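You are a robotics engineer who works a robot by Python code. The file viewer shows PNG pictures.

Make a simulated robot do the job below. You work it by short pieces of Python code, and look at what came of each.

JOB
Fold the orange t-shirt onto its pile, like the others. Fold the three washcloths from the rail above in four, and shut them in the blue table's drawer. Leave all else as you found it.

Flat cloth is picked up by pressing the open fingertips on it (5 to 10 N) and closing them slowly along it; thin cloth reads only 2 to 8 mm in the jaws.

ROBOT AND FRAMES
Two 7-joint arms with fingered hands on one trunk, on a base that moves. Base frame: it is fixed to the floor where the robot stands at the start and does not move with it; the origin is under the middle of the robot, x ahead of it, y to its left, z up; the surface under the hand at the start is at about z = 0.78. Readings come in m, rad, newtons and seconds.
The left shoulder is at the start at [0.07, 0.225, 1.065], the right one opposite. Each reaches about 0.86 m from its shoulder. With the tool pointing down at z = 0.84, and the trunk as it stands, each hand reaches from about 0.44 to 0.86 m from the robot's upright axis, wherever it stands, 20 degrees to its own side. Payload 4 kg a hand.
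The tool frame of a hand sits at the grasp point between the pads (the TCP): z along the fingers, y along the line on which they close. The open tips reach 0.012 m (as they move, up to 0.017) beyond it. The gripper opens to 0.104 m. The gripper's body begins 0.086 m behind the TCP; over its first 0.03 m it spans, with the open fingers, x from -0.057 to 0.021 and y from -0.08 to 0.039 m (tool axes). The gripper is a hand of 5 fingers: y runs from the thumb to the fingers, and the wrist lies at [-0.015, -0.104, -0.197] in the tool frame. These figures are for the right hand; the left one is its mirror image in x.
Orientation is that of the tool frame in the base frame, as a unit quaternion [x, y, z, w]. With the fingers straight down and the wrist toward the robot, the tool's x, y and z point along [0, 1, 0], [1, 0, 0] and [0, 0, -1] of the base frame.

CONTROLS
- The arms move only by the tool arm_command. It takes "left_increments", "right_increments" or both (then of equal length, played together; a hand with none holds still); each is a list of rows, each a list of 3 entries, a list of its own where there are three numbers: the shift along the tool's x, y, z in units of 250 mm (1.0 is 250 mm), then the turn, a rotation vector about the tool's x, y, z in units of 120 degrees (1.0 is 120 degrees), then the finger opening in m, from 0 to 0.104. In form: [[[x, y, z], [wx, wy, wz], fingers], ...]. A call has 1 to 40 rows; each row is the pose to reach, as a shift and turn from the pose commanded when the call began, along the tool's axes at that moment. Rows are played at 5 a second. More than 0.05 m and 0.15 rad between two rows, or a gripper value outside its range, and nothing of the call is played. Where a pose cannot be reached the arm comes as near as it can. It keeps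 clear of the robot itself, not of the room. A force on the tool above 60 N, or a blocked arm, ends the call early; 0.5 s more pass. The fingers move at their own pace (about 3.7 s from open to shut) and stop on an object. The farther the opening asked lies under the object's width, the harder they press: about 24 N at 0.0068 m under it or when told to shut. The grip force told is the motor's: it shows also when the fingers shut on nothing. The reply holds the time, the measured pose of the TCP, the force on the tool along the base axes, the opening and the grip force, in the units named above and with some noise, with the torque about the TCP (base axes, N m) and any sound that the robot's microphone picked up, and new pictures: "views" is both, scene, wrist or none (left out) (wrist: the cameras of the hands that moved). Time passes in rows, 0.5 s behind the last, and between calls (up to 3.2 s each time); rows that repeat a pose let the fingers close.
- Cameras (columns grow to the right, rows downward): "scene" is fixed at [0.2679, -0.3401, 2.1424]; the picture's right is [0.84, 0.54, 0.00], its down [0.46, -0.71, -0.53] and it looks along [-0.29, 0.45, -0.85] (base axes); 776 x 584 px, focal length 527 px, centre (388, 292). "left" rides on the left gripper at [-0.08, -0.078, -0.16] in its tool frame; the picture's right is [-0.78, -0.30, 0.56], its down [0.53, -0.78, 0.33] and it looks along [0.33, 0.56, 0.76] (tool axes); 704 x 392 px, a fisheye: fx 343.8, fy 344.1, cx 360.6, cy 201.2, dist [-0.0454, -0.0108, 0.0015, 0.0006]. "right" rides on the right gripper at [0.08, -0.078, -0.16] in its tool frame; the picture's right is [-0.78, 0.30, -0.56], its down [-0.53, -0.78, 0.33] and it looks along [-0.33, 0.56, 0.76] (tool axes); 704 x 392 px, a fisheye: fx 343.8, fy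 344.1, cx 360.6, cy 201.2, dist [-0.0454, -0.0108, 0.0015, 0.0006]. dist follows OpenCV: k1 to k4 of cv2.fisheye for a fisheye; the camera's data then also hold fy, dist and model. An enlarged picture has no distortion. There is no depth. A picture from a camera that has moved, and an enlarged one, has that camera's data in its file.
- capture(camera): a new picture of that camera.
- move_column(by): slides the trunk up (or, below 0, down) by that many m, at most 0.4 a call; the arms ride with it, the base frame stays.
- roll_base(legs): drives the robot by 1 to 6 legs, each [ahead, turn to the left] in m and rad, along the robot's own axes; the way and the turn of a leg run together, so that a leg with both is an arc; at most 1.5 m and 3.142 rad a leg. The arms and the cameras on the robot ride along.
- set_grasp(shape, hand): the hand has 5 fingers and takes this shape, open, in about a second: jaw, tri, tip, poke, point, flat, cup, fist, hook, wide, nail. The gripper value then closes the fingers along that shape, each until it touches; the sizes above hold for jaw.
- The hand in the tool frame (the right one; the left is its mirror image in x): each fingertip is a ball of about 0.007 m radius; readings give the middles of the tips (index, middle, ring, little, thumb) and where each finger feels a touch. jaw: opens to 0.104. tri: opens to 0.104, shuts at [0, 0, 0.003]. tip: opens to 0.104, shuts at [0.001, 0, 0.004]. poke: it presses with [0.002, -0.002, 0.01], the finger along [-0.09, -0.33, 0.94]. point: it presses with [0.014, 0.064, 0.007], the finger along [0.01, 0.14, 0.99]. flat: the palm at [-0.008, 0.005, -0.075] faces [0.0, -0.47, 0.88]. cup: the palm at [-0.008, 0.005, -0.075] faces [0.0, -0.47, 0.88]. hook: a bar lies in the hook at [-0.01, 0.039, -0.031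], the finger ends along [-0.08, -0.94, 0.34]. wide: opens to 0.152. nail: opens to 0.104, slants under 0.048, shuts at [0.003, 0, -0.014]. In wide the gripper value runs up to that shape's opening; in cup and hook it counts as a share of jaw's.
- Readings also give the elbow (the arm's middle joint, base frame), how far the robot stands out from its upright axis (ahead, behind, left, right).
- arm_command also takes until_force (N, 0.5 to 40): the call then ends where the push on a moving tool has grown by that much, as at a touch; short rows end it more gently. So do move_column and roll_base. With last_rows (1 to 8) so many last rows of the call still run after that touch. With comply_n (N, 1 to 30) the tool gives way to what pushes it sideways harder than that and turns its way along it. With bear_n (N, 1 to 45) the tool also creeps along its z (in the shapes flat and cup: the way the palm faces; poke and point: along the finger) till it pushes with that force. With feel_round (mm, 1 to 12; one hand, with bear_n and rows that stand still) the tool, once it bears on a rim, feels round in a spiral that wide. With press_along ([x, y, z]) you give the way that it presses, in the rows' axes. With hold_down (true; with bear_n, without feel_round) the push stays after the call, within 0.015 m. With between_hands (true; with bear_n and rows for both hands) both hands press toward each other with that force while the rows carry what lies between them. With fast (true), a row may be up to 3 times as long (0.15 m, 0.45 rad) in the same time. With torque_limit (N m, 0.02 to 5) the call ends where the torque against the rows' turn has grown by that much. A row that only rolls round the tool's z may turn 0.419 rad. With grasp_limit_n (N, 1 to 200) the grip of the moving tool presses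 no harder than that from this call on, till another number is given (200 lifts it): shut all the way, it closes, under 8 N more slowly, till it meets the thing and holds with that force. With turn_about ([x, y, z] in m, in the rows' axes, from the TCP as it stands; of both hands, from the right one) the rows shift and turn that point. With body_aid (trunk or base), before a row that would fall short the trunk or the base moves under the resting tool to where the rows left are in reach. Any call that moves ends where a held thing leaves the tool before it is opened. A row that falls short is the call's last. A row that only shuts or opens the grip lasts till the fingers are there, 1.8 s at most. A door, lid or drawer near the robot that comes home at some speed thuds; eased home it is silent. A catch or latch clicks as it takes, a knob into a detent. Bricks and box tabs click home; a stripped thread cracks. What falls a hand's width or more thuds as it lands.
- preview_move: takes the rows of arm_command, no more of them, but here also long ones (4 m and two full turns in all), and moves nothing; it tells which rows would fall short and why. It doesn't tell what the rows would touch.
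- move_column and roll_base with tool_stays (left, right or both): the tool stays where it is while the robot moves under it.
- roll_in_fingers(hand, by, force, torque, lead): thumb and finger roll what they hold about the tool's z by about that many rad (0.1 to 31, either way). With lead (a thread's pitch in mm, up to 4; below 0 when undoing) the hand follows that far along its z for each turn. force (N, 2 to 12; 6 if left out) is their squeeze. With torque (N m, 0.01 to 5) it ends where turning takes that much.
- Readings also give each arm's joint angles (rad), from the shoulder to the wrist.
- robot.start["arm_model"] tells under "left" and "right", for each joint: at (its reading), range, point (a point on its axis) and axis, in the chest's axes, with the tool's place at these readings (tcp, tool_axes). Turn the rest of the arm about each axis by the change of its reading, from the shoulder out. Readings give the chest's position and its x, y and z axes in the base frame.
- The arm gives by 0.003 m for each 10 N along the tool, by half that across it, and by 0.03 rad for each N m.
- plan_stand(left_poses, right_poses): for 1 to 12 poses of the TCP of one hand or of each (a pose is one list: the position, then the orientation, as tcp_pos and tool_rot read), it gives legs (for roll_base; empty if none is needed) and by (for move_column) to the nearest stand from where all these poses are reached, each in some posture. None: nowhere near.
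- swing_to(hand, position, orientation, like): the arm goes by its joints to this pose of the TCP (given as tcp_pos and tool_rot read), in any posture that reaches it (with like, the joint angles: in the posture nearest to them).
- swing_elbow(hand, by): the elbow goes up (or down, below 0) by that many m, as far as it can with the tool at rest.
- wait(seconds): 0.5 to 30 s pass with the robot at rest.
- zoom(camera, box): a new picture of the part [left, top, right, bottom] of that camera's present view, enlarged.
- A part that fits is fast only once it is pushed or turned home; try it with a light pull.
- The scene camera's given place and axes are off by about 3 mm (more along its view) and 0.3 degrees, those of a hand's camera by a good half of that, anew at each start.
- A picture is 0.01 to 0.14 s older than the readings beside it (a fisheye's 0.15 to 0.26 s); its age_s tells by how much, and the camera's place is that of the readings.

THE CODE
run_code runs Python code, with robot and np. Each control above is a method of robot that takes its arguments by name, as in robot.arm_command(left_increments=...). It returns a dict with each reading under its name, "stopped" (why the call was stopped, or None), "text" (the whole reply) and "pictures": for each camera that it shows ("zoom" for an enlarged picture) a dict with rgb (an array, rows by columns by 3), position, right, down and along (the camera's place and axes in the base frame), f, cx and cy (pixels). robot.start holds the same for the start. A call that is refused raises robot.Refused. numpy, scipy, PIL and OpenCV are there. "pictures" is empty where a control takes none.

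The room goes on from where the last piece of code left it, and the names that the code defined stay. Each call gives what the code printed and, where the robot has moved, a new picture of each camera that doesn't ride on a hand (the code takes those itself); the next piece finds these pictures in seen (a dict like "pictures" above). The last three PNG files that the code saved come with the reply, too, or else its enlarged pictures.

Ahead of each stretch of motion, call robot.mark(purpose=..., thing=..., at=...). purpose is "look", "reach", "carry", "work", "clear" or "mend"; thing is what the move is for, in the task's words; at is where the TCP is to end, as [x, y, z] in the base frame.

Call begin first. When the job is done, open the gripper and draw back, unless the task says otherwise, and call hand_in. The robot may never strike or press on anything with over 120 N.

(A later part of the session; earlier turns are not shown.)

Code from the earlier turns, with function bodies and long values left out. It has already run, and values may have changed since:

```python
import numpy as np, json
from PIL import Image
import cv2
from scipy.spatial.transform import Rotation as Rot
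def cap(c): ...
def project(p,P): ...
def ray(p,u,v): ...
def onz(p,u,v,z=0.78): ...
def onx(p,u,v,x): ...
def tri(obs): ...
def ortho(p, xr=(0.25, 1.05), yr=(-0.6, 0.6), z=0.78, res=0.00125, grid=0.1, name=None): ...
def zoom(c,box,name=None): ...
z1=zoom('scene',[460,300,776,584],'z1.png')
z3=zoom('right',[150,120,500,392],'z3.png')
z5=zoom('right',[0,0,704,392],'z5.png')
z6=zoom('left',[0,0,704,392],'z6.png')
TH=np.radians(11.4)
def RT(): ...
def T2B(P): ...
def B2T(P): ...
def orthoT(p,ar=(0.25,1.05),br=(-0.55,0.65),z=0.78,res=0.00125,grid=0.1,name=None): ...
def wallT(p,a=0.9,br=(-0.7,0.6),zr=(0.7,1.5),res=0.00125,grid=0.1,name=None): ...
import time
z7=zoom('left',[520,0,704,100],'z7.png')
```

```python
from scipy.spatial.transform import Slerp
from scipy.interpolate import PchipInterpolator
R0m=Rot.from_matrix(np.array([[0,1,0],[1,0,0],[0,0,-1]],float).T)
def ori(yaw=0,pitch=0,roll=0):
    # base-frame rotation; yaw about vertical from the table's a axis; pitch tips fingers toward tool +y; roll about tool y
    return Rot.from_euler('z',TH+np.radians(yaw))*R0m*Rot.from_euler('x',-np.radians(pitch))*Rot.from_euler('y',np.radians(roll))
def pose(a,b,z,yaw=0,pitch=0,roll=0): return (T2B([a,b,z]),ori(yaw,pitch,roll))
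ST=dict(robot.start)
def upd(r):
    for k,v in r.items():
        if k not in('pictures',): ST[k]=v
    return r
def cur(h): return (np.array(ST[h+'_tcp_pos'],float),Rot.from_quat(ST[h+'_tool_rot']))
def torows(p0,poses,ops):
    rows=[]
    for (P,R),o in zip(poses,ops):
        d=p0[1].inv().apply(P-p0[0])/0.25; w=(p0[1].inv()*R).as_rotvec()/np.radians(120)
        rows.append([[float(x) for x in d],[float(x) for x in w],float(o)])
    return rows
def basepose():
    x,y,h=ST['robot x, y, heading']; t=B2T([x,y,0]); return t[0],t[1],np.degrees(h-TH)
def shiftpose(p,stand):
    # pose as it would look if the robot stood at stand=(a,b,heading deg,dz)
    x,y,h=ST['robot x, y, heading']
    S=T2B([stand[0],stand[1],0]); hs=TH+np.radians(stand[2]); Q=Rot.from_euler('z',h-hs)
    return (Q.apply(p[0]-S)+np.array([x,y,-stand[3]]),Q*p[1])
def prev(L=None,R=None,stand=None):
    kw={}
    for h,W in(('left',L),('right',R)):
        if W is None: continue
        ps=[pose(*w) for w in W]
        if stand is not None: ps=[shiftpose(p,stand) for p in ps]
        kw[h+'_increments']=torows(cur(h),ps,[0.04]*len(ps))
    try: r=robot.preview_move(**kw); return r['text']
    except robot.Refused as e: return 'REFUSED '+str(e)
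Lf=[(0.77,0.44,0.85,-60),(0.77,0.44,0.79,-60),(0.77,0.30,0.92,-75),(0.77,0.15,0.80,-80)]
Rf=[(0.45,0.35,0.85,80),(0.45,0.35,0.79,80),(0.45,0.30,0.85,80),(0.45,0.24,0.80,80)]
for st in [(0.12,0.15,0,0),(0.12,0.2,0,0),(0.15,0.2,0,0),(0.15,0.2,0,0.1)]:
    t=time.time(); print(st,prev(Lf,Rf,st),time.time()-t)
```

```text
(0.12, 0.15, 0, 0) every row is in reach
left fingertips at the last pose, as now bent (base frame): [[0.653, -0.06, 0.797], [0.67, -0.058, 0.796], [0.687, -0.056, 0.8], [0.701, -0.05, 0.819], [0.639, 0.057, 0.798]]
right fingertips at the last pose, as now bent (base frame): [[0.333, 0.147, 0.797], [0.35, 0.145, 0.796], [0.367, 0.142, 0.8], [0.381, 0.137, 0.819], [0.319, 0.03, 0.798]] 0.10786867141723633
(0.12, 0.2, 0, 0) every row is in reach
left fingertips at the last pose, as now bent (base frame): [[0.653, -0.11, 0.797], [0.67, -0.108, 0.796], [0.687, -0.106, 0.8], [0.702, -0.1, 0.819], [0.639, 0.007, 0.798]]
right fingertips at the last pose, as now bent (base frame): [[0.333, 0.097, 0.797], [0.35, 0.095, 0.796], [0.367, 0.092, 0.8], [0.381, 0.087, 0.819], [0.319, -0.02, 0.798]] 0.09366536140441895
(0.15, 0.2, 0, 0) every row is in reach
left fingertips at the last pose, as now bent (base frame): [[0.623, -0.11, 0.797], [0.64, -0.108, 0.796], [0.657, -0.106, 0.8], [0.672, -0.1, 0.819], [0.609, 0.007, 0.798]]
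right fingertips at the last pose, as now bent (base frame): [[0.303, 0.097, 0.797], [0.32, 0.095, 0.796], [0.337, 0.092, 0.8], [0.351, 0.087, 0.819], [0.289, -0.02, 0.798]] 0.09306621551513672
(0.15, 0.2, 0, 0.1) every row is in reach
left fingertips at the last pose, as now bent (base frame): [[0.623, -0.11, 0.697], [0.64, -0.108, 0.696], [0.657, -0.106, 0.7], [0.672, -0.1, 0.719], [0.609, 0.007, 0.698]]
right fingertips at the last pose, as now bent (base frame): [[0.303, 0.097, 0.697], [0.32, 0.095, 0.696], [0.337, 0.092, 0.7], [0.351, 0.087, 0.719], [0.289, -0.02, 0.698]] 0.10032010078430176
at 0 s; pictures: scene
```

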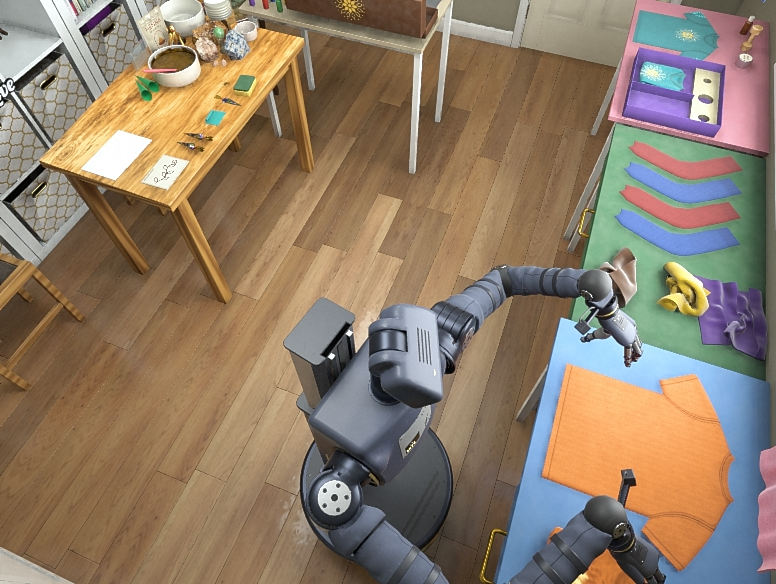

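```python
def pv(*a,**k):
    t=prev(*a,**k); return ' | '.join(l for l in t.split('\n') if 'fingertips at' not in l)
Rr=[(0.77,-0.02,0.85,60),(0.77,-0.02,0.79,60),(0.77,0.12,0.92,60),(0.77,0.27,0.80,70)]
Lr=[(0.45,0.07,0.85,-80),(0.45,0.07,0.79,-80),(0.45,0.12,0.85,-80),(0.45,0.18,0.80,-80)]
Lh=[(0.84,0.28,0.85,0),(0.84,0.28,0.79,0),(0.66,0.28,0.95,0),(0.46,0.28,0.81,0)]
Rh=[(0.84,0.14,0.85,0),(0.84,0.14,0.79,0),(0.66,0.14,0.95,0),(0.46,0.14,0.81,0)]
Lh2=[(0.84,0.28,0.85,-30),(0.84,0.28,0.79,-30),(0.66,0.28,0.95,-30,-15),(0.46,0.28,0.81,-30,-25)]
Rh2=[(0.84,0.14,0.85,30),(0.84,0.14,0.79,30),(0.66,0.14,0.95,30,-15),(0.46,0.14,0.81,30,-25)]
for st in [(0.10,0.2,0,0),(0.14,0.2,0,0),(0.14,0.2,0,0.1)]:
    print(st)
    print(' right fold',pv(Lr,Rr,st))
    print(' half',pv(Lh,Rh,st))
    print(' half2',pv(Lh2,Rh2,st))
    print(' turn R',pv(None,[(0.65,0.21,0.85,90),(0.65,0.21,0.79,180),(0.55,0.21,1.05,180),(0.55,0.05,1.1,90),(0.65,-0.15,1.1,0),(0.48,-0.15,0.86,0)],st))
    print(' turn L',pv([(0.65,0.21,0.85,-90),(0.65,0.21,0.79,-180),(0.55,0.21,1.05,-180),(0.55,0.05,1.1,-90),(0.65,-0.15,1.1,0),(0.48,-0.15,0.86,0)],None,st))
```

```text
(0.1, 0.2, 0, 0)
 right fold every row is in reach
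 half left hand would fall short: row 4 (row 4: joint 4 at its end (1 is at the shoulder); short by 0.004 m and 0.0 rad; the last pose is in reach with the trunk moved by 0.05 m; with body_aid the robot looks for a place from which the rows are in reach)
 half2 every row is in reach
 turn R right hand would fall short: row 2, 3, 4 (row 2: the arm would meet the robot's body; short by 0.011 m and 0.855 rad; another posture of the arm reaches the last pose; with body_aid the robot looks for a place from which the rows are in reach)
 turn L left hand would fall short: row 2, 3, 4, 5, 6 (row 2: the arm would meet the other arm; short by 0.051 m and 1.326 rad; no clear posture reaches the last pose from here; with body_aid the robot looks for a place from which the rows are in reach)
(0.14, 0.2, 0, 0)
 right fold left hand would fall short: row 1 (row 1: joint 4 at its end (1 is at the shoulder); short by 0.372 m and 0.873 rad; another posture of the arm reaches the last pose; with body_aid the robot looks for a place from which the rows are in reach)
 half left hand would fall short: row 4 (row 4: joint 4 at its end (1 is at the shoulder); short by 0.062 m and 0.0 rad; the last pose is in reach with the trunk moved by 0.1 m; with body_aid the robot looks for a place from which the rows are in reach) | right hand would fall short: row 4 (row 4: joint 4 at its end (1 is at the shoulder); short by 0.045 m and 0.0 rad; the last pose is in reach with the trunk moved by 0.1 m; with body_aid the robot looks for a place from which the rows are in reach)
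 half2 every row is in reach
 turn R right hand would fall short: row 2, 3, 4, 6 (row 2: the arm would meet the robot's body; short by 0.013 m and 1.03 rad; the last pose is in reach with the trunk moved by -0.1 m; with body_aid the robot looks for a place from which the rows are in reach)
 turn L left hand would fall short: row 2, 3, 4, 5, 6 (row 2: the arm would meet the other arm; short by 0.046 m and 1.187 rad; no clear posture reaches the last pose from here; with body_aid the robot looks for a place from which the rows are in reach)
(0.14, 0.2, 0, 0.1)
 right fold left hand would fall short: row 1 (row 1: joint 4 at its end (1 is at the shoulder); short by 0.395 m and 0.873 rad; another posture of the arm reaches the last pose; with body_aid the robot looks for a place from which the rows are in reach)
 half every row is in reach
 half2 every row is in reach
 turn R right hand would fall short: row 2, 3, 4 (row 2: joint 6, 7 at its end (1 is at the shoulder); short by 0.015 m and 1.204 rad; another posture of the arm reaches the last pose; with body_aid the robot looks for a place from which the rows are in reach)
 turn L left hand would fall short: row 2, 3, 4, 5, 6 (row 2: the arm would meet the other arm; short by 0.011 m and 0.279 rad; no clear posture reaches the last pose from here; with body_aid the robot looks for a place from which the rows are in reach)
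at 0 s; pictures: scene
```

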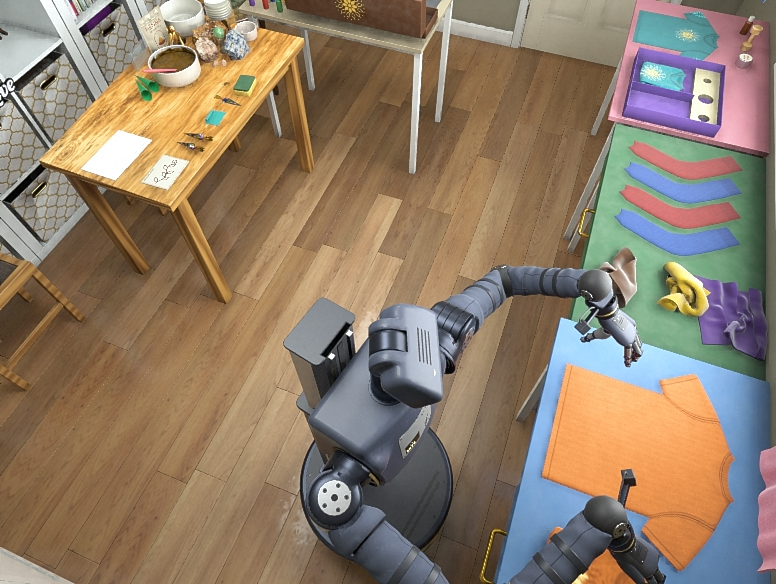

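```python
from scipy.optimize import least_squares
AM=robot.start['arm_model']
def rotm(ax,t):
    ax=np.asarray(ax,float); ax=ax/np.linalg.norm(ax); K=np.array([[0,-ax[2],ax[1]],[ax[2],0,-ax[0]],[-ax[1],ax[0],0]])
    return np.eye(3)+np.sin(t)*K+(1-np.cos(t))*K@K
def fk(h,q):
    m=AM[h]; Rm=np.eye(3); t=np.zeros(3); pts=[]; axs=[]
    for i in range(7):
        p=np.array(m['point'][i]); pts.append(Rm@p+t); axs.append(Rm@np.array(m['axis'][i]))
        Ri=rotm(m['axis'][i],q[i]-m['at'][i]); t=Rm@(p-Ri@p)+t; Rm=Rm@Ri
    return Rm@np.array(m['tcp'])+t, Rm@np.array(m['tool_axes']).T, np.array(pts), np.array(axs)
def tochest(p,stand):
    S=T2B([stand[0],stand[1],1.0653+stand[3]]); Q=Rot.from_euler('z',-(TH+np.radians(stand[2])))
    return Q.apply(p[0]-S),(Q*p[1]).as_matrix()
def ik(h,Pc,Rc,q0,it=100,qref=None):
    rg=np.array(AM[h]['range']); q=np.array(q0,float)
    for k in range(it):
        P,Rm,pts,axs=fk(h,q)
        e=np.r_[Pc-P,0.3*Rot.from_matrix(Rc@Rm.T).as_rotvec()]
        if np.linalg.norm(e)<3e-4: break
        J=np.vstack([np.cross(axs,P-pts).T,0.3*axs.T])
        n=np.linalg.norm(e); e2=e*min(1,0.1/n)
        free=np.ones(7)
        for _ in range(3):
            Jf=J*free; dq=Jf.T@np.linalg.solve(Jf@Jf.T+1e-4*np.eye(6),e2)
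            hit=((q+dq<rg[:,0])|(q+dq>rg[:,1]))&(free>0)
            if not hit.any(): break
            free[hit]=0
        q=np.clip(q+dq,rg[:,0],rg[:,1])
    return q,np.linalg.norm(e)
def sols(h,w,stand,n=30,seed=0):
    Pc,Rc=tochest(pose(*w),stand); rg=np.array(AM[h]['range']); rs=np.random.RandomState(seed); out=[]
    for i in range(n):
        q0=rs.uniform(rg[:,0],rg[:,1]); q0[:4]=np.array(AM[h]['at'][:4])*0.5+0.5*q0[:4]
        q,e=ik(h,Pc,Rc,q0,60)
        if e<1e-3: out.append((q,fk(h,q)[2][3]))
    return out
st=(0.10,0.2,0,0.0)
for yaw in [-180,-135,-90,-45,0,45,90,135]:
    s=sols('right',(0.65,0.21,0.79,yaw),st,24)
    s=[x for x in s if x[1][2]>-0.2]
    s.sort(key=lambda x:x[1][2])
    print(yaw,len(s))
    for q,e in s[::max(1,len(s)//4)]: print('    ',q.round(2),e.round(2))
```

```text
-180 11
     [ 1.44 -0.29 -1.59  0.23 -1.27  2.01  0.58] [ 0.38 -0.11 -0.04]
     [ 1.44 -0.29 -1.62  0.22  1.89 -2.01 -2.57] [ 0.38 -0.11 -0.04]
     [ 1.45 -0.29 -1.64  0.23  1.92 -2.   -2.57] [ 0.38 -0.11 -0.04]
     [ 1.46 -0.29 -1.74  0.22  2.01 -1.99 -2.57] [ 0.38 -0.11 -0.04]
     [ 1.47 -0.29 -1.87  0.23 -0.99  1.98  0.57] [ 0.38 -0.11 -0.04]
     [ 1.52 -0.32 -2.32  0.23 -0.55  1.94  0.52] [ 0.38 -0.11 -0.03]
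-135 3
     [ 1.54 -0.36 -2.08  0.4  -1.16  2.   -0.07] [ 0.37 -0.09 -0.02]
     [ 1.55 -0.37 -2.14  0.4  -1.1   1.99 -0.08] [ 0.37 -0.09 -0.02]
     [ 1.59 -0.39 -2.35  0.4  -0.89  1.95 -0.1 ] [ 0.37 -0.09 -0.01]
-90 10
     [ 1.49 -0.15 -1.72  1.   -1.84  2.   -0.46] [ 0.39 -0.16 -0.03]
     [ 1.52 -0.15 -1.78  1.   -1.77  1.97 -0.45] [ 0.39 -0.16 -0.02]
     [ 1.67 -0.2  -2.04  1.    1.66 -1.81  2.7 ] [ 0.39 -0.14  0.02]
     [ 1.78 -0.28 -2.28  1.    1.91 -1.66  2.67] [ 0.38 -0.12  0.05]
     [ 1.82 -0.31 -2.35  1.    2.   -1.62  2.65] [ 0.37 -0.11  0.06]
-45 7
     [ 1.28  0.07 -1.46  1.47  0.7  -1.97  2.03] [ 0.39 -0.23 -0.09]
     [ 1.33  0.07 -1.51  1.47 -2.38  1.94 -1.08] [ 0.39 -0.23 -0.08]
     [ 1.42  0.07 -1.62  1.47  0.89 -1.86  2.13] [ 0.4  -0.23 -0.05]
     [ 1.52  0.06 -1.75  1.47  1.02 -1.77  2.2 ] [ 0.4  -0.22 -0.02]
     [ 1.53  0.06 -1.76  1.47 -2.11  1.77 -0.94] [ 0.4  -0.22 -0.02]
     [ 1.6   0.04 -1.85  1.47  1.11 -1.7   2.24] [ 0.4  -0.22  0.  ]
     [ 2.09 -0.31 -2.51  1.47 -1.34  1.07 -0.83] [ 0.35 -0.11  0.14]
0 4
     [ 0.91  0.19 -1.03  1.75 -2.82  1.71 -2.09] [ 0.33 -0.27 -0.19]
     [ 0.96  0.22 -1.09  1.74  0.38 -1.69  1.11] [ 0.34 -0.28 -0.18]
     [ 1.03  0.25 -1.18  1.74  0.45 -1.66  1.19] [ 0.35 -0.29 -0.16]
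     [ 2.05  0.   -2.4   1.74 -1.98  0.81 -1.16] [ 0.37 -0.21  0.14]
45 9
     [ 0.89  0.32 -0.91  1.71 -2.36  1.35 -2.91] [ 0.32 -0.31 -0.19]
     [ 0.93  0.35 -0.97  1.71 -2.33  1.32 -2.87] [ 0.33 -0.32 -0.18]
     [ 1.01  0.39 -1.08  1.71  0.87 -1.25  0.33] [ 0.34 -0.34 -0.16]
     [ 1.29  0.48 -1.45  1.71 -2.12  1.02 -2.63] [ 0.36 -0.36 -0.08]
     [ 2.09  0.1  -2.56  1.71 -2.01  0.16 -1.87] [ 0.36 -0.25  0.15]
90 7
     [ 0.9   0.18 -0.7   1.39  1.18 -1.54 -0.77] [ 0.34 -0.27 -0.19]
     [ 1.14  0.36 -1.13  1.39  1.52 -1.24 -0.7 ] [ 0.36 -0.32 -0.12]
     [ 1.34  0.41 -1.45  1.39  1.77 -1.04 -0.72] [ 0.37 -0.34 -0.07]
     [ 1.47  0.41 -1.66  1.39  1.94 -0.92 -0.76] [ 0.38 -0.34 -0.03]
     [ 1.52  0.41 -1.73  1.39 -1.14  0.87  2.36] [ 0.38 -0.34 -0.02]
     [ 1.59  0.39 -1.85  1.39  2.12 -0.81 -0.83] [ 0.38 -0.33  0.  ]
     [ 1.7   0.35 -2.03  1.39  2.32 -0.72 -0.93] [ 0.38 -0.32  0.03]
135 12
     [ 1.08 -0.04 -0.65  0.89  1.23 -1.93 -1.61] [ 0.37 -0.2  -0.14]
     [ 1.13  0.01 -0.81  0.89  1.4  -1.85 -1.59] [ 0.37 -0.22 -0.13]
     [ 1.3   0.11 -1.25  0.89  1.82 -1.64 -1.6 ] [ 0.39 -0.24 -0.08]
     [ 1.48  0.13 -1.68  0.89  2.23 -1.47 -1.68] [ 0.4  -0.25 -0.03]
at 0 s; pictures: none, as the robot has not moved
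```

```python
def wrap(x): return (x+np.pi)%(2*np.pi)-np.pi
def legs_to(a,b,hd,back=False):
    a0,b0,h0=basepose(); h0=np.radians(h0); d=np.hypot(a-a0,b-b0); ang=np.arctan2(b-b0,a-a0)
    if back: ang=wrap(ang+np.pi); d=-d
    return [[0,float(wrap(ang-h0))],[float(d),0],[0,float(wrap(np.radians(hd)-ang))]]
def mark(p,t,abz): robot.mark(purpose=p,thing=t,at=[float(x) for x in T2B(abz)])
def state():
    for h in('left','right'):
        P,R=cur(h); Rt=(Rot.from_euler('z',-TH)*R).as_matrix()
        print(h,'abz',B2T(P).round(4),'y',Rt[:,1].round(2),'z',Rt[:,2].round(2),'open',ST[h+'_opening'],'grip',ST[h+'_grasp_force'],'F',B2T(ST[h+'_ft_force']).round(1),'q',ST[h+'_joint angles'],'elbow',B2T(ST[h+'_elbow']).round(2))
    print('base',np.round(basepose(),3),'chest z',ST['chest position'][2],'stopped',ST['stopped'],'t',ST['time_s'])
st=(0.10,0.19,0,0)
print(pv([(0.765,0.425,0.85,-58),(0.765,0.425,0.79,-58),(0.77,0.30,0.92,-75),(0.77,0.18,0.80,-90)],Rf,st))
lg=legs_to(0.10,0.19,0); print(lg)
mark('reach','orange t-shirt',(0.514,0.64,0.94))
t=time.time(); r=upd(robot.roll_base(legs=lg)); print(r['text'],time.time()-t); state()
```

```text
every row is in reach
[[0, 1.2829014371769638], [0.2168818319497657, 0], [0, -1.0849339024496105]]
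time_s: 7.7
left_tcp_pos: [0.3752, 0.7313, 0.94]
left_tool_rot: [0.631, 0.775, 0.0, 0.0]
left_ft_force: [-0.4, -0.7, -0.5]
left_moment: [0.08, 0.03, 0.02]
left_opening: 0.1038
left_grasp_force: 0.0
left_shape: jaw
left_fingertips: [[-0.0056, 0.0577, 0.0036], [0.0114, 0.0584, 0.0051], [0.0284, 0.0595, 0.0004], [0.0436, 0.0571, -0.0192], [0.0001, -0.0591, 0.0018]]
left_joint angles: [0.089, 1.054, 0.585, 2.128, 1.18, -1.766, 0.236]
left_elbow: [0.054, 0.735, 0.914]
right_tcp_pos: [0.6531, 0.3546, 0.9292]
right_tool_rot: [0.632, 0.775, -0.001, -0.001]
right_ft_force: [0.2, 0.3, 1.3]
right_moment: [-0.04, 0.2, -0.09]
right_opening: 0.1038
right_grasp_force: 0.0
right_shape: jaw
right_fingertips: [[0.0061, 0.0582, 0.0021], [-0.0111, 0.0586, 0.0043], [-0.0285, 0.0592, -0.0001], [-0.0436, 0.0571, -0.0187], [0.0, -0.0585, 0.0027]]
right_joint angles: [1.473, 0.188, -1.248, 1.485, 0.833, -1.628, 1.154]
right_elbow: [0.503, 0.025, 1.04]
trunk travel left (down, up): [-0.56, 0.38]
robot x, y, heading: [0.0623, 0.2078, 0.202]
stands out: [0.69, 0.27, 0.59, 0.34]
chest position: [0.0604, 0.2079, 1.0653]
chest axes: [[0.9794, 0.2017, 0.0], [-0.2017, 0.9794, -0.0004], [0.0, 0.0004, 1.0]] 7.757676839828491
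left abz [0.5123 0.6427 0.94  ] y [1.   0.01 0.  ] z [ 0.  0. -1.] open 0.1038 grip 0.0 F [-0.5 -0.6 -0.5] q [0.089, 1.054, 0.585, 2.128, 1.18, -1.766, 0.236] elbow [0.2  0.71 0.91]
right abz [0.7103 0.2185 0.9292] y [ 1.  0. -0.] z [-0.  0. -1.] open 0.1038 grip 0.0 F [0.3 0.3 1.3] q [1.473, 0.188, -1.248, 1.485, 0.833, -1.628, 1.154] elbow [ 0.5  -0.07  1.04]
base [0.102 0.191 0.174] chest z 1.0653 stopped None t 7.7
at 8 s; pictures: scene
```

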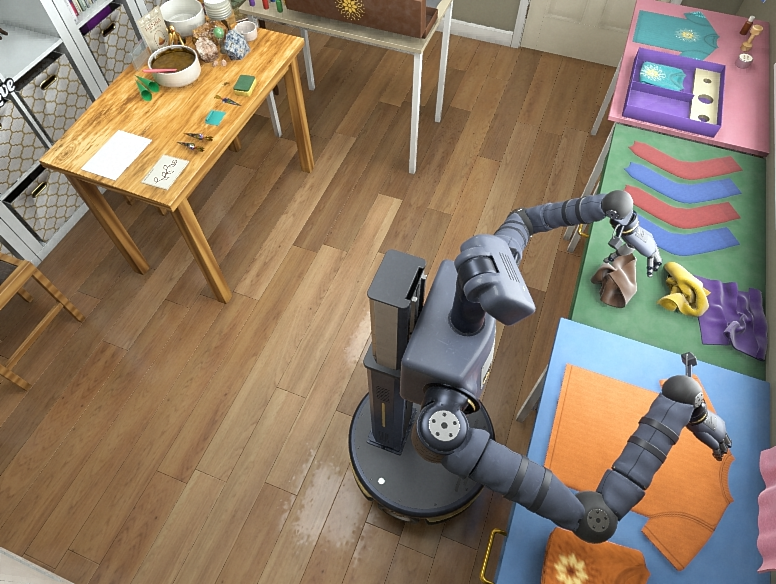

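```python
def wide(h,name=None): return zoom(h,[0,0,704,392],name)
R1=wide('right','r1.png'); L1=wide('left','l1.png')
S1=zoom('scene',[460,300,776,584])
a=orthoT(L1,ar=(0.35,1.0),br=(-0.1,0.6),res=0.001,grid=0.05); 
Image.fromarray(a).save('o.png')
```

```text
at 8 s; pictures: r1.png, l1.png, o.png
```

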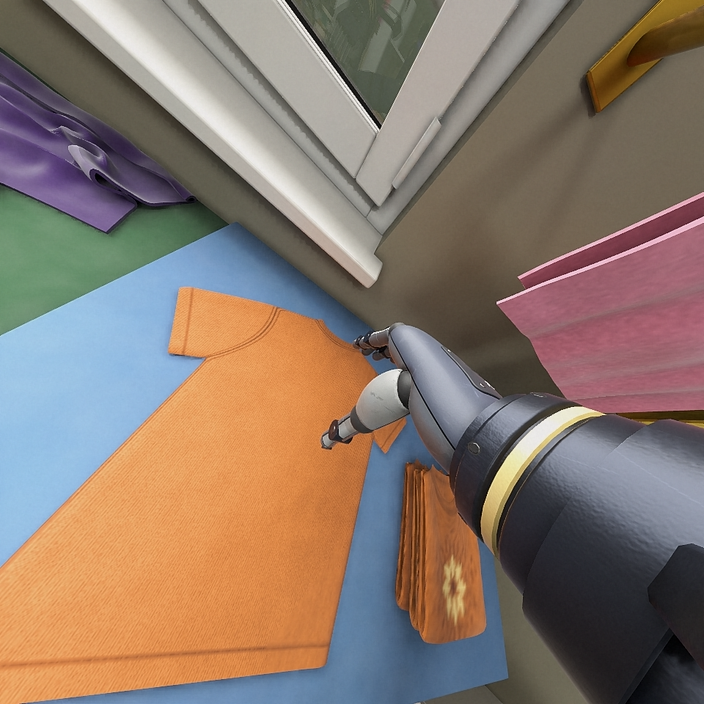

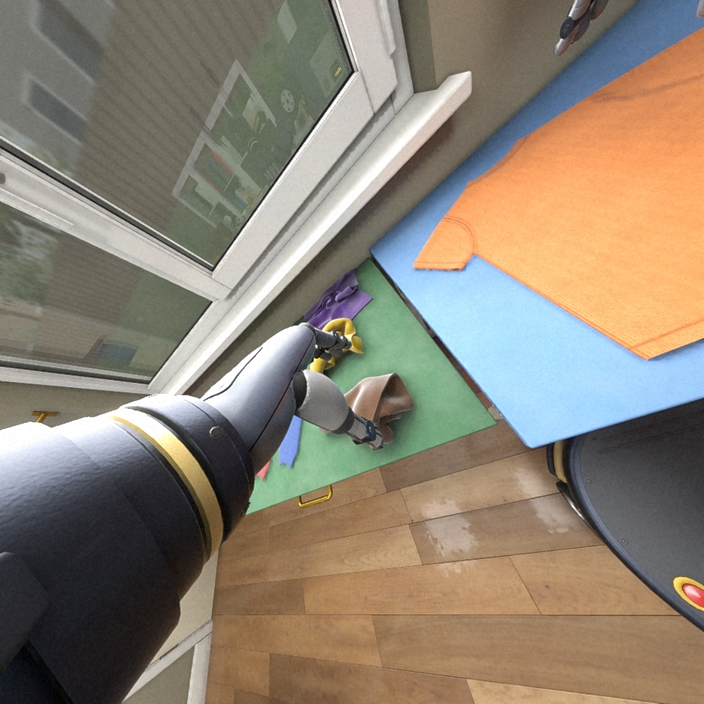

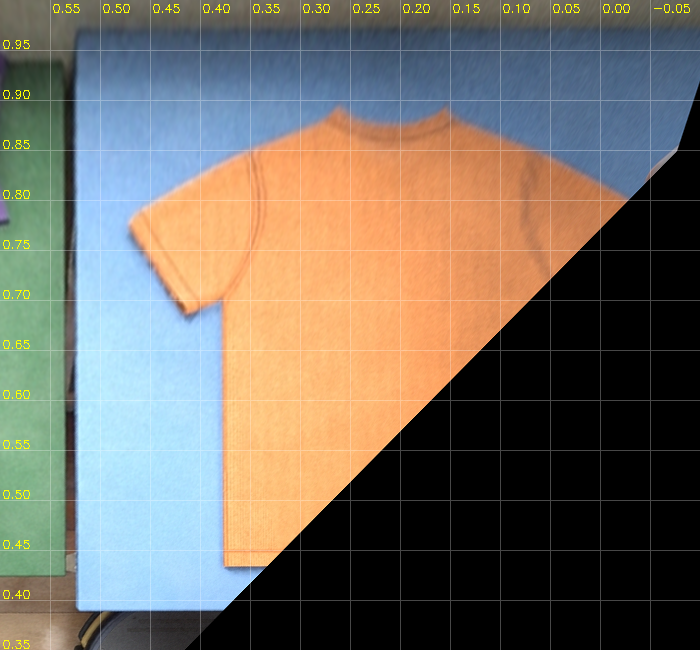

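```python
def getw(h):
    # present pose as waypoint [a,b,z,yaw,pitch,roll,open]
    P,R=cur(h); M=(Rot.from_euler('z',-TH)*R*R0m.inv())
    # M = Rz(yaw) * R0 Rx(-p) Ry(r) R0^-1 = Rz(yaw) Ry(-p) Rx(r)
    y,p,r=M.as_euler('ZYX',degrees=True)
    ref=LAST.get(h)
    w=np.r_[B2T(P),y,-p,r,OPEN[h]]
    if ref is not None:
        best=None
        for c in (np.array([y,-p,r]),np.array([y+180,180+p,r+180])):
            c=ref[3:6]+(c-ref[3:6]+180)%360-180
            if best is None or np.abs(c-ref[3:6]).sum()<np.abs(best-ref[3:6]).sum(): best=c
        w[3:6]=best
    return w
LAST={}; OPEN={'left':0.104,'right':0.104}
def dense(W,n=400):
    W=np.array(W,float)
    if len(W)==2:
        s=np.linspace(0,1,n)[:,None]; return W[0]*(1-s)+W[1]*s
    return None
def plan(paths,v=0.04,w=0.13,nmin=2,ease=True,from_last=False):
    # paths: {hand:[waypoints]} with equal counts; returns {hand: array of row waypoints}
    Ws={h:np.array([LAST[h] if from_last else getw(h)]+[list(x) for x in p],float) for h,p in paths.items()}
    seg=np.max([np.maximum(np.linalg.norm(np.diff(W[:,:3],axis=0),axis=1)/v,np.radians(np.linalg.norm(np.diff(W[:,3:6],axis=0),axis=1))/w) for W in Ws.values()],axis=0)
    seg=np.maximum(seg,0.3); u=np.r_[0,np.cumsum(seg)]; uu=np.linspace(0,u[-1],600)
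    F={h:PchipInterpolator(u,W,axis=0) for h,W in Ws.items()}
    cost=[]
    for h in Ws:
        D=F[h](uu); Rs=Rot.from_quat([ori(*d[3:6]).as_quat() for d in D])
        cost.append(np.maximum(np.linalg.norm(np.diff(D[:,:3],axis=0),axis=1)/v,(Rs[:-1].inv()*Rs[1:]).magnitude()/w))
    c=np.r_[0,np.cumsum(np.max(cost,axis=0)+1e-6)]
    n=max(nmin,int(np.ceil(c[-1]+(1.5 if ease else 0))))
    wt=np.ones(n)
    if ease and n>=4: wt[0]=0.5; wt[-1]=0.35; wt[-2]=0.7
    s=np.cumsum(wt)/wt.sum()*c[-1]; ur=np.interp(s,c,uu)
    return {h:F[h](ur) for h in Ws}
def mkrows(pl,base=None):
    kw={}
    for h,D in pl.items():
        p0=cur(h) if base is None or h not in base else pose(*base[h][:6])
        kw[h+'_increments']=torows(p0,[pose(*d[:6]) for d in D],np.clip(D[:,6],0,0.152))
    return kw
def play(pl,check=True,base=None,**k):
    n=len(next(iter(pl.values())))
    if n>40:
        m=n//2; r=play({h:D[:m] for h,D in pl.items()},check,base,**k)
        if r is None or r['stopped']: return r
        return play({h:D[m:] for h,D in pl.items()},check,None,**k)
    kw=mkrows(pl,base)
    if check:
        t=robot.preview_move(**kw)['text']
        if 'every row is in reach' not in t:
            print('NOT PLAYED:',t.split('\n')[0:2]); return None
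    r=upd(robot.arm_command(**kw,**k))
    for h,D in pl.items():
        LAST[h]=D[-1].copy(); OPEN[h]=D[-1][6]
    if r['stopped']: print('STOPPED:',r['stopped'])
    return r
def go(L=None,R=None,v=0.04,w=0.13,nmin=2,ease=True,check=True,**k):
    paths={h:p for h,p in(('left',L),('right',R)) if p is not None}
    return play(plan(paths,v,w,nmin,ease),check,**k)
def tips(h):
    P,R=cur(h); return B2T(P+R.apply(np.array(ST[h+'_fingertips']))).round(4)
print(getw('left'),getw('right'))
mark('reach','orange t-shirt: left sleeve and hem corner',(0.763,0.4306,0.815))
r=go(L=[(0.70,0.48,0.88,-45,0,0,0.032),(0.763,0.4306,0.815,-58,0,0,0.032)],R=[(0.52,0.32,0.88,68,0,0,0.032),(0.456,0.349,0.815,90,0,0,0.032)])
state(); print(ST['left_fingertips'],ST['right_fingertips']); print(tips('left'),tips('right'))
zl=zoom('left',[250,120,520,392],'zl.png'); zr=zoom('right',[190,120,460,392],'zr.png')
```

```text
[ 0.51234456  0.64271128  0.94        0.29548264 -0.          0.
  0.104     ] [ 0.7103044   0.21851415  0.9292      0.20664545 -0.16122231  0.01638582
  0.104     ]
left abz [0.7633 0.4306 0.8151] y [ 0.53 -0.85 -0.  ] z [-0.  0. -1.] open 0.0319 grip 0.1 F [-1.7  0.6 -0.3] q [1.009, 0.504, -0.527, 1.117, 1.213, -1.452, -0.764] elbow [0.43 0.57 0.92]
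right abz [0.456  0.3492 0.8142] y [-0.  1. -0.] z [ 0. -0. -1.] open 0.0313 grip 0.0 F [-0.4  0.3  1.5] q [1.199, 0.143, -1.384, 1.874, 1.187, -1.152, 0.098] elbow [ 0.48 -0.06  0.95]
base [0.102 0.191 0.288] chest z 1.0649 stopped None t 10.8
[[-0.0064, 0.0226, 0.0044], [0.012, 0.0222, 0.004], [0.0272, 0.0228, -0.0002], [0.0435, 0.0259, -0.0118], [0.0003, -0.0228, 0.0032]] [[0.0065, 0.0229, 0.0038], [-0.011, 0.0236, 0.0038], [-0.0272, 0.0236, 0.0007], [-0.0431, 0.026, -0.0123], [-0.0005, -0.024, 0.0032]]
[[0.7699 0.4081 0.8106]
 [0.7853 0.4183 0.811 ]
 [0.7984 0.4259 0.8152]
 [0.8139 0.4319 0.8268]
 [0.7513 0.4501 0.812 ]] [[0.4495 0.372  0.8104]
 [0.467  0.3728 0.8104]
 [0.4832 0.3728 0.8136]
 [0.499  0.3752 0.8267]
 [0.4566 0.3252 0.811 ]]
at 11 s; pictures: scene, zl.png, zr.png
```

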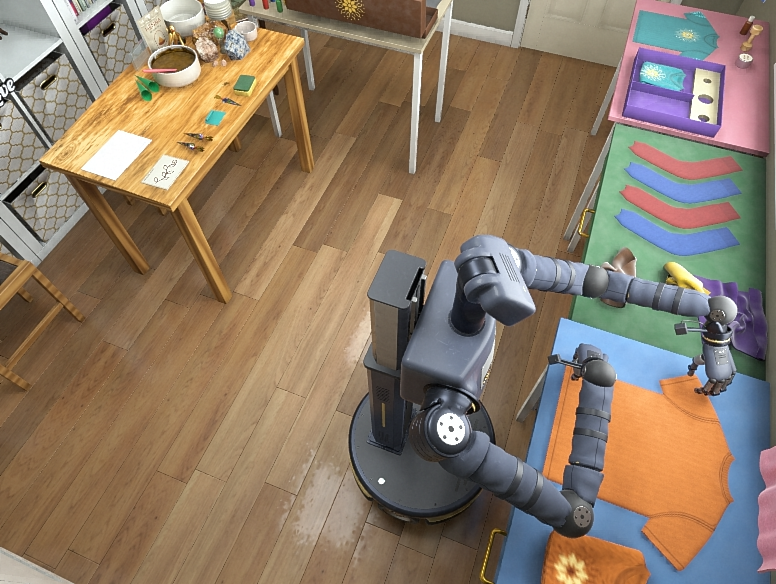

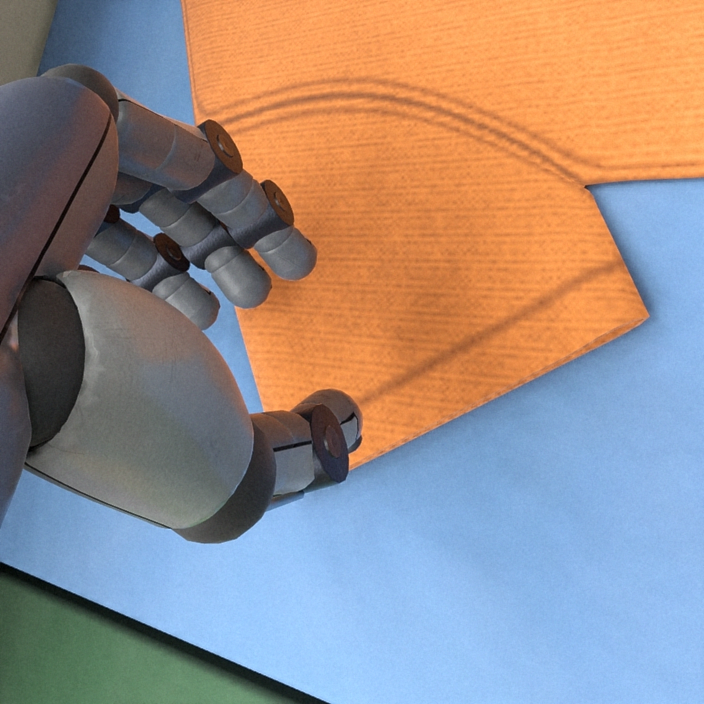

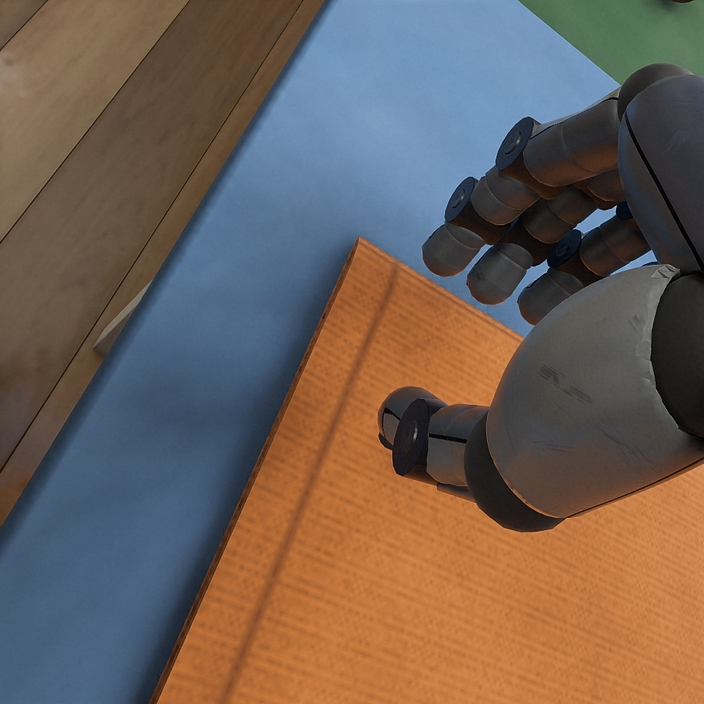

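```python
def at(p,u,v,z=0.783): return B2T(onz(p,u,v,z)).round(4)
print('sleeve',at(zl,650,317),at(zl,355,467),at(zl,588,186),at(zl,262,405))
print('hem',at(zr,359,237),at(zr,520,335),at(zr,160,690))
for p,h in((zl,'left'),(zr,'right')):
    print(project(p,T2B(tips(h))).round(0))
```

```text
sleeve [0.6828 0.417  0.783 ] [0.7571 0.4643 0.783 ] [0.6981 0.3827 0.783 ] [0.7924 0.4519 0.783 ]
hem [0.4333 0.3749 0.783 ] [0.4999 0.3758 0.783 ] [0.4353 0.255  0.783 ]
[[296. 248.]
 [246. 281.]
 [198. 301.]
 [130. 310.]
 [328. 407.]]
[[445. 247.]
 [492. 275.]
 [540. 300.]
 [610. 309.]
 [411. 413.]]
at 11 s; pictures: none, as the robot has not moved
```

```python
mark('reach','orange t-shirt: left sleeve and hem corner',(0.7615,0.433,0.792))
pl=plan({'left':[(0.7615,0.433,0.797,-58,0,0,0.032)],'right':[(0.456,0.3485,0.797,90,0,0,0.032)]},v=0.008,ease=False)
pl={h:np.vstack([D]+[D[-1:]]*4) for h,D in pl.items()}
r=play(pl,bear_n=7)
print(r['text']); state(); print(tips('left'),tips('right'))
```

```text
time_s: 12.7
left_tcp_pos: [0.6607, 0.5745, 0.7936]
left_tool_rot: [0.93, 0.368, 0.002, 0.003]
left_ft_force: [-1.5, -0.5, 6.9]
left_mean force: [-1.3, -0.44, 4.36]
left_moment: [0.16, 0.05, 0.1]
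left_opening: 0.0301
left_grasp_force: 0.0
left_shape: jaw
left_fingertips: [[-0.0064, 0.0226, 0.0044], [0.012, 0.0222, 0.004], [0.0272, 0.0228, -0.0002], [0.0435, 0.0259, -0.0118], [0.0003, -0.0228, 0.0032]]
left_joint angles: [0.969, 0.506, -0.518, 1.103, 1.22, -1.417, -0.806]
left_elbow: [0.299, 0.641, 0.913]
right_tcp_pos: [0.3775, 0.4309, 0.7974]
right_tool_rot: [-0.098, 0.995, -0.001, -0.003]
right_ft_force: [-0.5, 0.6, 1.5]
right_mean force: [-0.55, 0.54, 1.89]
right_moment: [-0.14, -0.07, -0.05]
right_opening: 0.0313
right_grasp_force: 0.1
right_shape: jaw
right_fingertips: [[0.0065, 0.0229, 0.0038], [-0.011, 0.0236, 0.0038], [-0.0272, 0.0236, 0.0007], [-0.0431, 0.026, -0.0123], [-0.0005, -0.024, 0.0032]]
right_joint angles: [1.169, 0.15, -1.405, 1.862, 1.166, -1.131, 0.084]
right_elbow: [0.479, 0.034, 0.939]
left joints allow a turn about the tool's z of: [0.698, -2.443]
right joints allow a turn about the tool's z of: [2.094, -1.92]
trunk travel left (down, up): [-0.56, 0.38]
robot x, y, heading: [0.0624, 0.2078, 0.204]
stands out: [0.73, 0.27, 0.45, 0.32]
chest position: [0.0599, 0.2072, 1.0649]
chest axes: [[0.9793, 0.2023, 0.0006], [-0.2023, 0.9793, 0.0002], [-0.0006, -0.0004, 1.0]]
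left abz [0.7612 0.4326 0.7936] y [ 0.53 -0.85  0.01] z [ 0.   -0.01 -1.  ] open 0.0301 grip 0.0 F [-1.6 -0.2  6.9] q [0.969, 0.506, -0.518, 1.103, 1.22, -1.417, -0.806] elbow [0.42 0.57 0.91]
right abz [0.4552 0.3478 0.7974] y [ 0.  1. -0.] z [-0.01 -0.   -1.  ] open 0.0313 grip 0.1 F [-0.4  0.7  1.5] q [1.169, 0.15, -1.405, 1.862, 1.166, -1.131, 0.084] elbow [ 0.48 -0.06  0.94]
base [0.102 0.191 0.288] chest z 1.0649 stopped None t 12.7
[[0.7677 0.41   0.7893]
 [0.7831 0.42   0.7898]
 [0.7963 0.4275 0.794 ]
 [0.8118 0.4335 0.8056]
 [0.7495 0.4521 0.7902]] [[0.4488 0.3707 0.7936]
 [0.4663 0.3713 0.7935]
 [0.4825 0.3713 0.7965]
 [0.4985 0.3737 0.8094]
 [0.4556 0.3238 0.7942]]
at 13 s; pictures: scene
```

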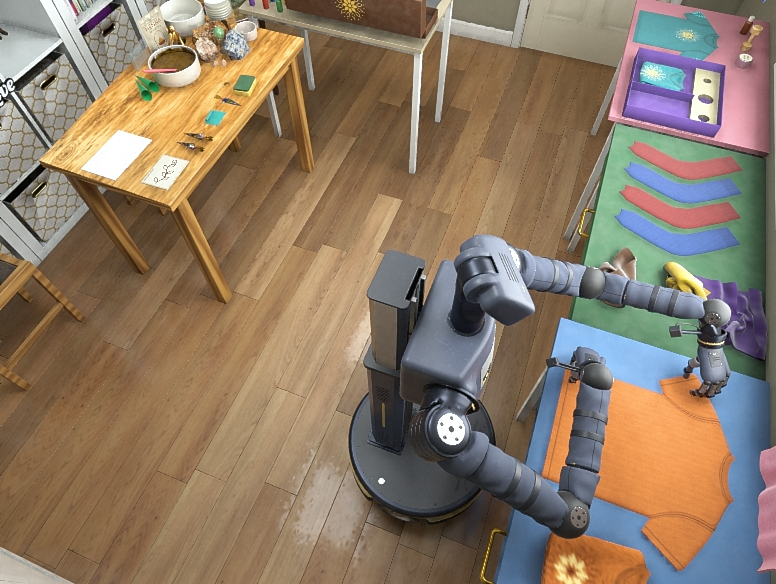

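```python
def rel(h,ds,ops):
    # rows from table-frame shifts relative to the commanded pose
    R=cur(h)[1]
    return [[[float(x) for x in R.inv().apply(T2B(d))/0.25],[0,0,0],float(o)] for d,o in zip(ds,ops)]
r=upd(robot.arm_command(right_increments=rel('right',[(0,0,-0.003)]*4,[0.032]*4),bear_n=7))
state()
```

```text
left abz [0.7615 0.4323 0.7934] y [ 0.53 -0.85  0.01] z [ 0.   -0.01 -1.  ] open 0.0319 grip 0.1 F [-1.1 -0.2  6. ] q [0.969, 0.504, -0.52, 1.103, 1.218, -1.415, -0.806] elbow [0.42 0.57 0.91]
right abz [0.4554 0.3483 0.7938] y [ 0.  1. -0.] z [-0. -0. -1.] open 0.0319 grip 0.0 F [ 1.1 -0.2  6.2] q [1.164, 0.15, -1.41, 1.857, 1.159, -1.126, 0.082] elbow [ 0.48 -0.06  0.94]
base [0.102 0.191 0.288] chest z 1.0649 stopped None t 14.0
at 14 s; pictures: scene
```

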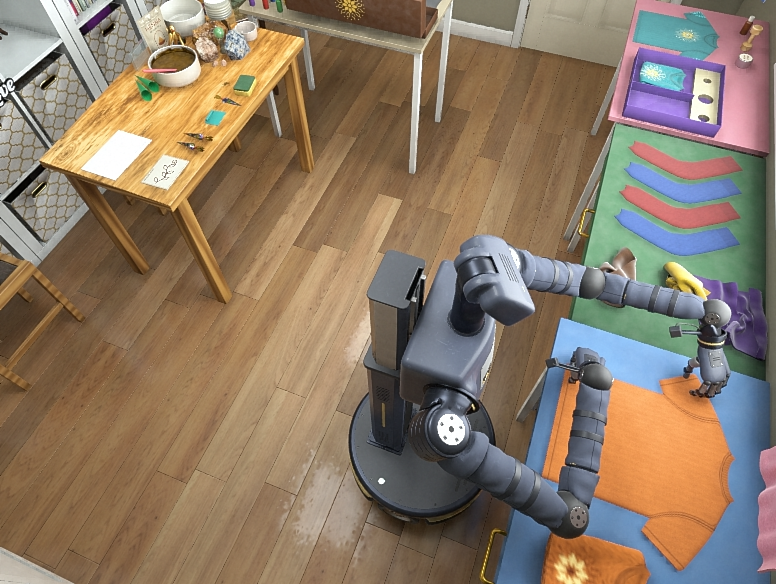

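```python
def pinch(dirs,o0,n=8,shift=0.014,dz=0.0,**k):
    kw={}
    s=np.r_[np.linspace(0,1,n+1)[1:],1,1]
    for h,d in dirs.items():
        d=np.array([d[0],d[1],0.]); o=o0[h] if isinstance(o0,dict) else o0
        kw[h+'_increments']=rel(h,[d*shift*x+np.array([0,0,dz*x]) for x in s],[o*(1-x) for x in s])
    r=upd(robot.arm_command(**kw,**k))
    for h in dirs: OPEN[h]=0.0
    return r
mark('work','orange t-shirt: pinch left edge',(0.769,0.42,0.793))
r=pinch({'left':(0.528,-0.849),'right':(0,-1)},0.032)
state()
zl=zoom('left',[250,120,520,392],'zl.png'); zr=zoom('right',[190,120,460,392],'zr.png')
```

```text
left abz [0.7684 0.4212 0.7933] y [ 0.53 -0.85  0.01] z [ 0.01 -0.01 -1.  ] open 0.0037 grip 24.1 F [-1.6  0.3  1.4] q [0.988, 0.475, -0.531, 1.072, 1.204, -1.405, -0.805] elbow [0.43 0.56 0.92]
right abz [0.4553 0.3349 0.7934] y [0. 1. 0.] z [-0.01  0.   -1.  ] open 0.0068 grip 24.4 F [-1.6  3.3  6. ] q [1.157, 0.194, -1.405, 1.894, 1.168, -1.122, 0.072] elbow [ 0.47 -0.08  0.94]
base [0.102 0.191 0.288] chest z 1.0649 stopped None t 16.6
at 17 s; pictures: scene, zl.png, zr.png
```

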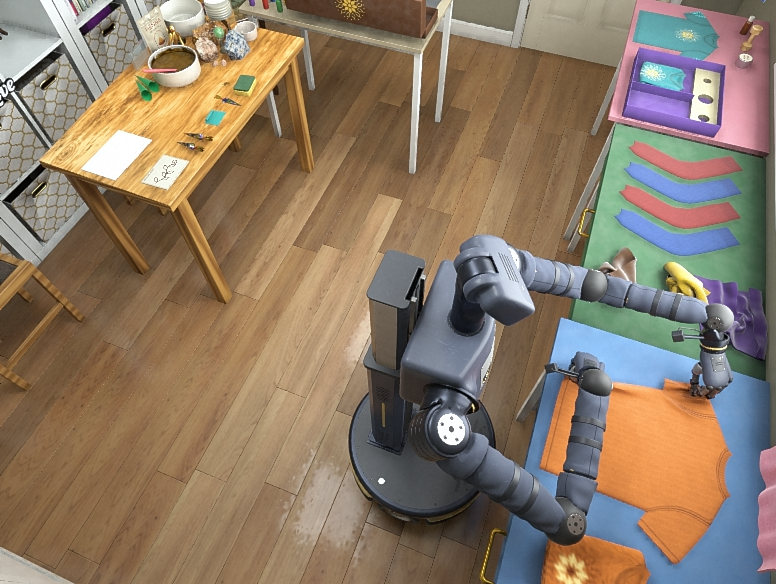

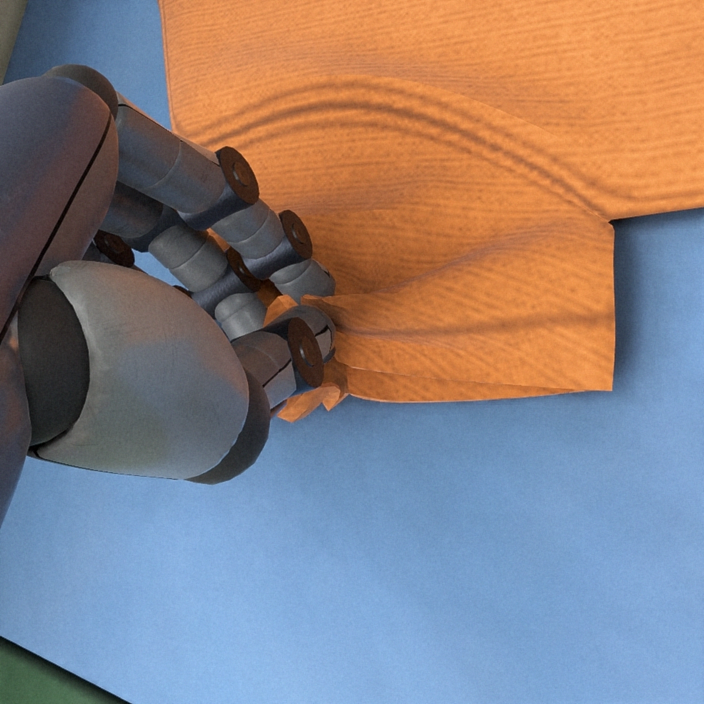

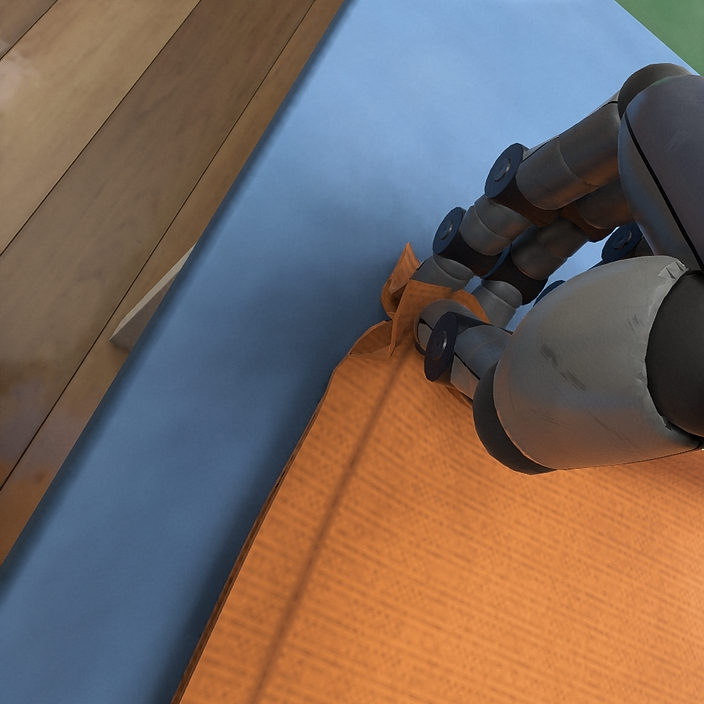

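```python
def top(name='top.png',ar=(0.35,1.0),br=(-0.25,0.6),z=0.782,res=0.001):
    p=zoom('scene',[480,300,776,584]); orthoT(p,ar=ar,br=br,z=z,res=res,grid=0.05,name=name); return p
S=top(); wl=wide('left','wl.png'); wr=wide('right','wr.png')
```

```text
at 21 s; pictures: top.png, wl.png, wr.png
```

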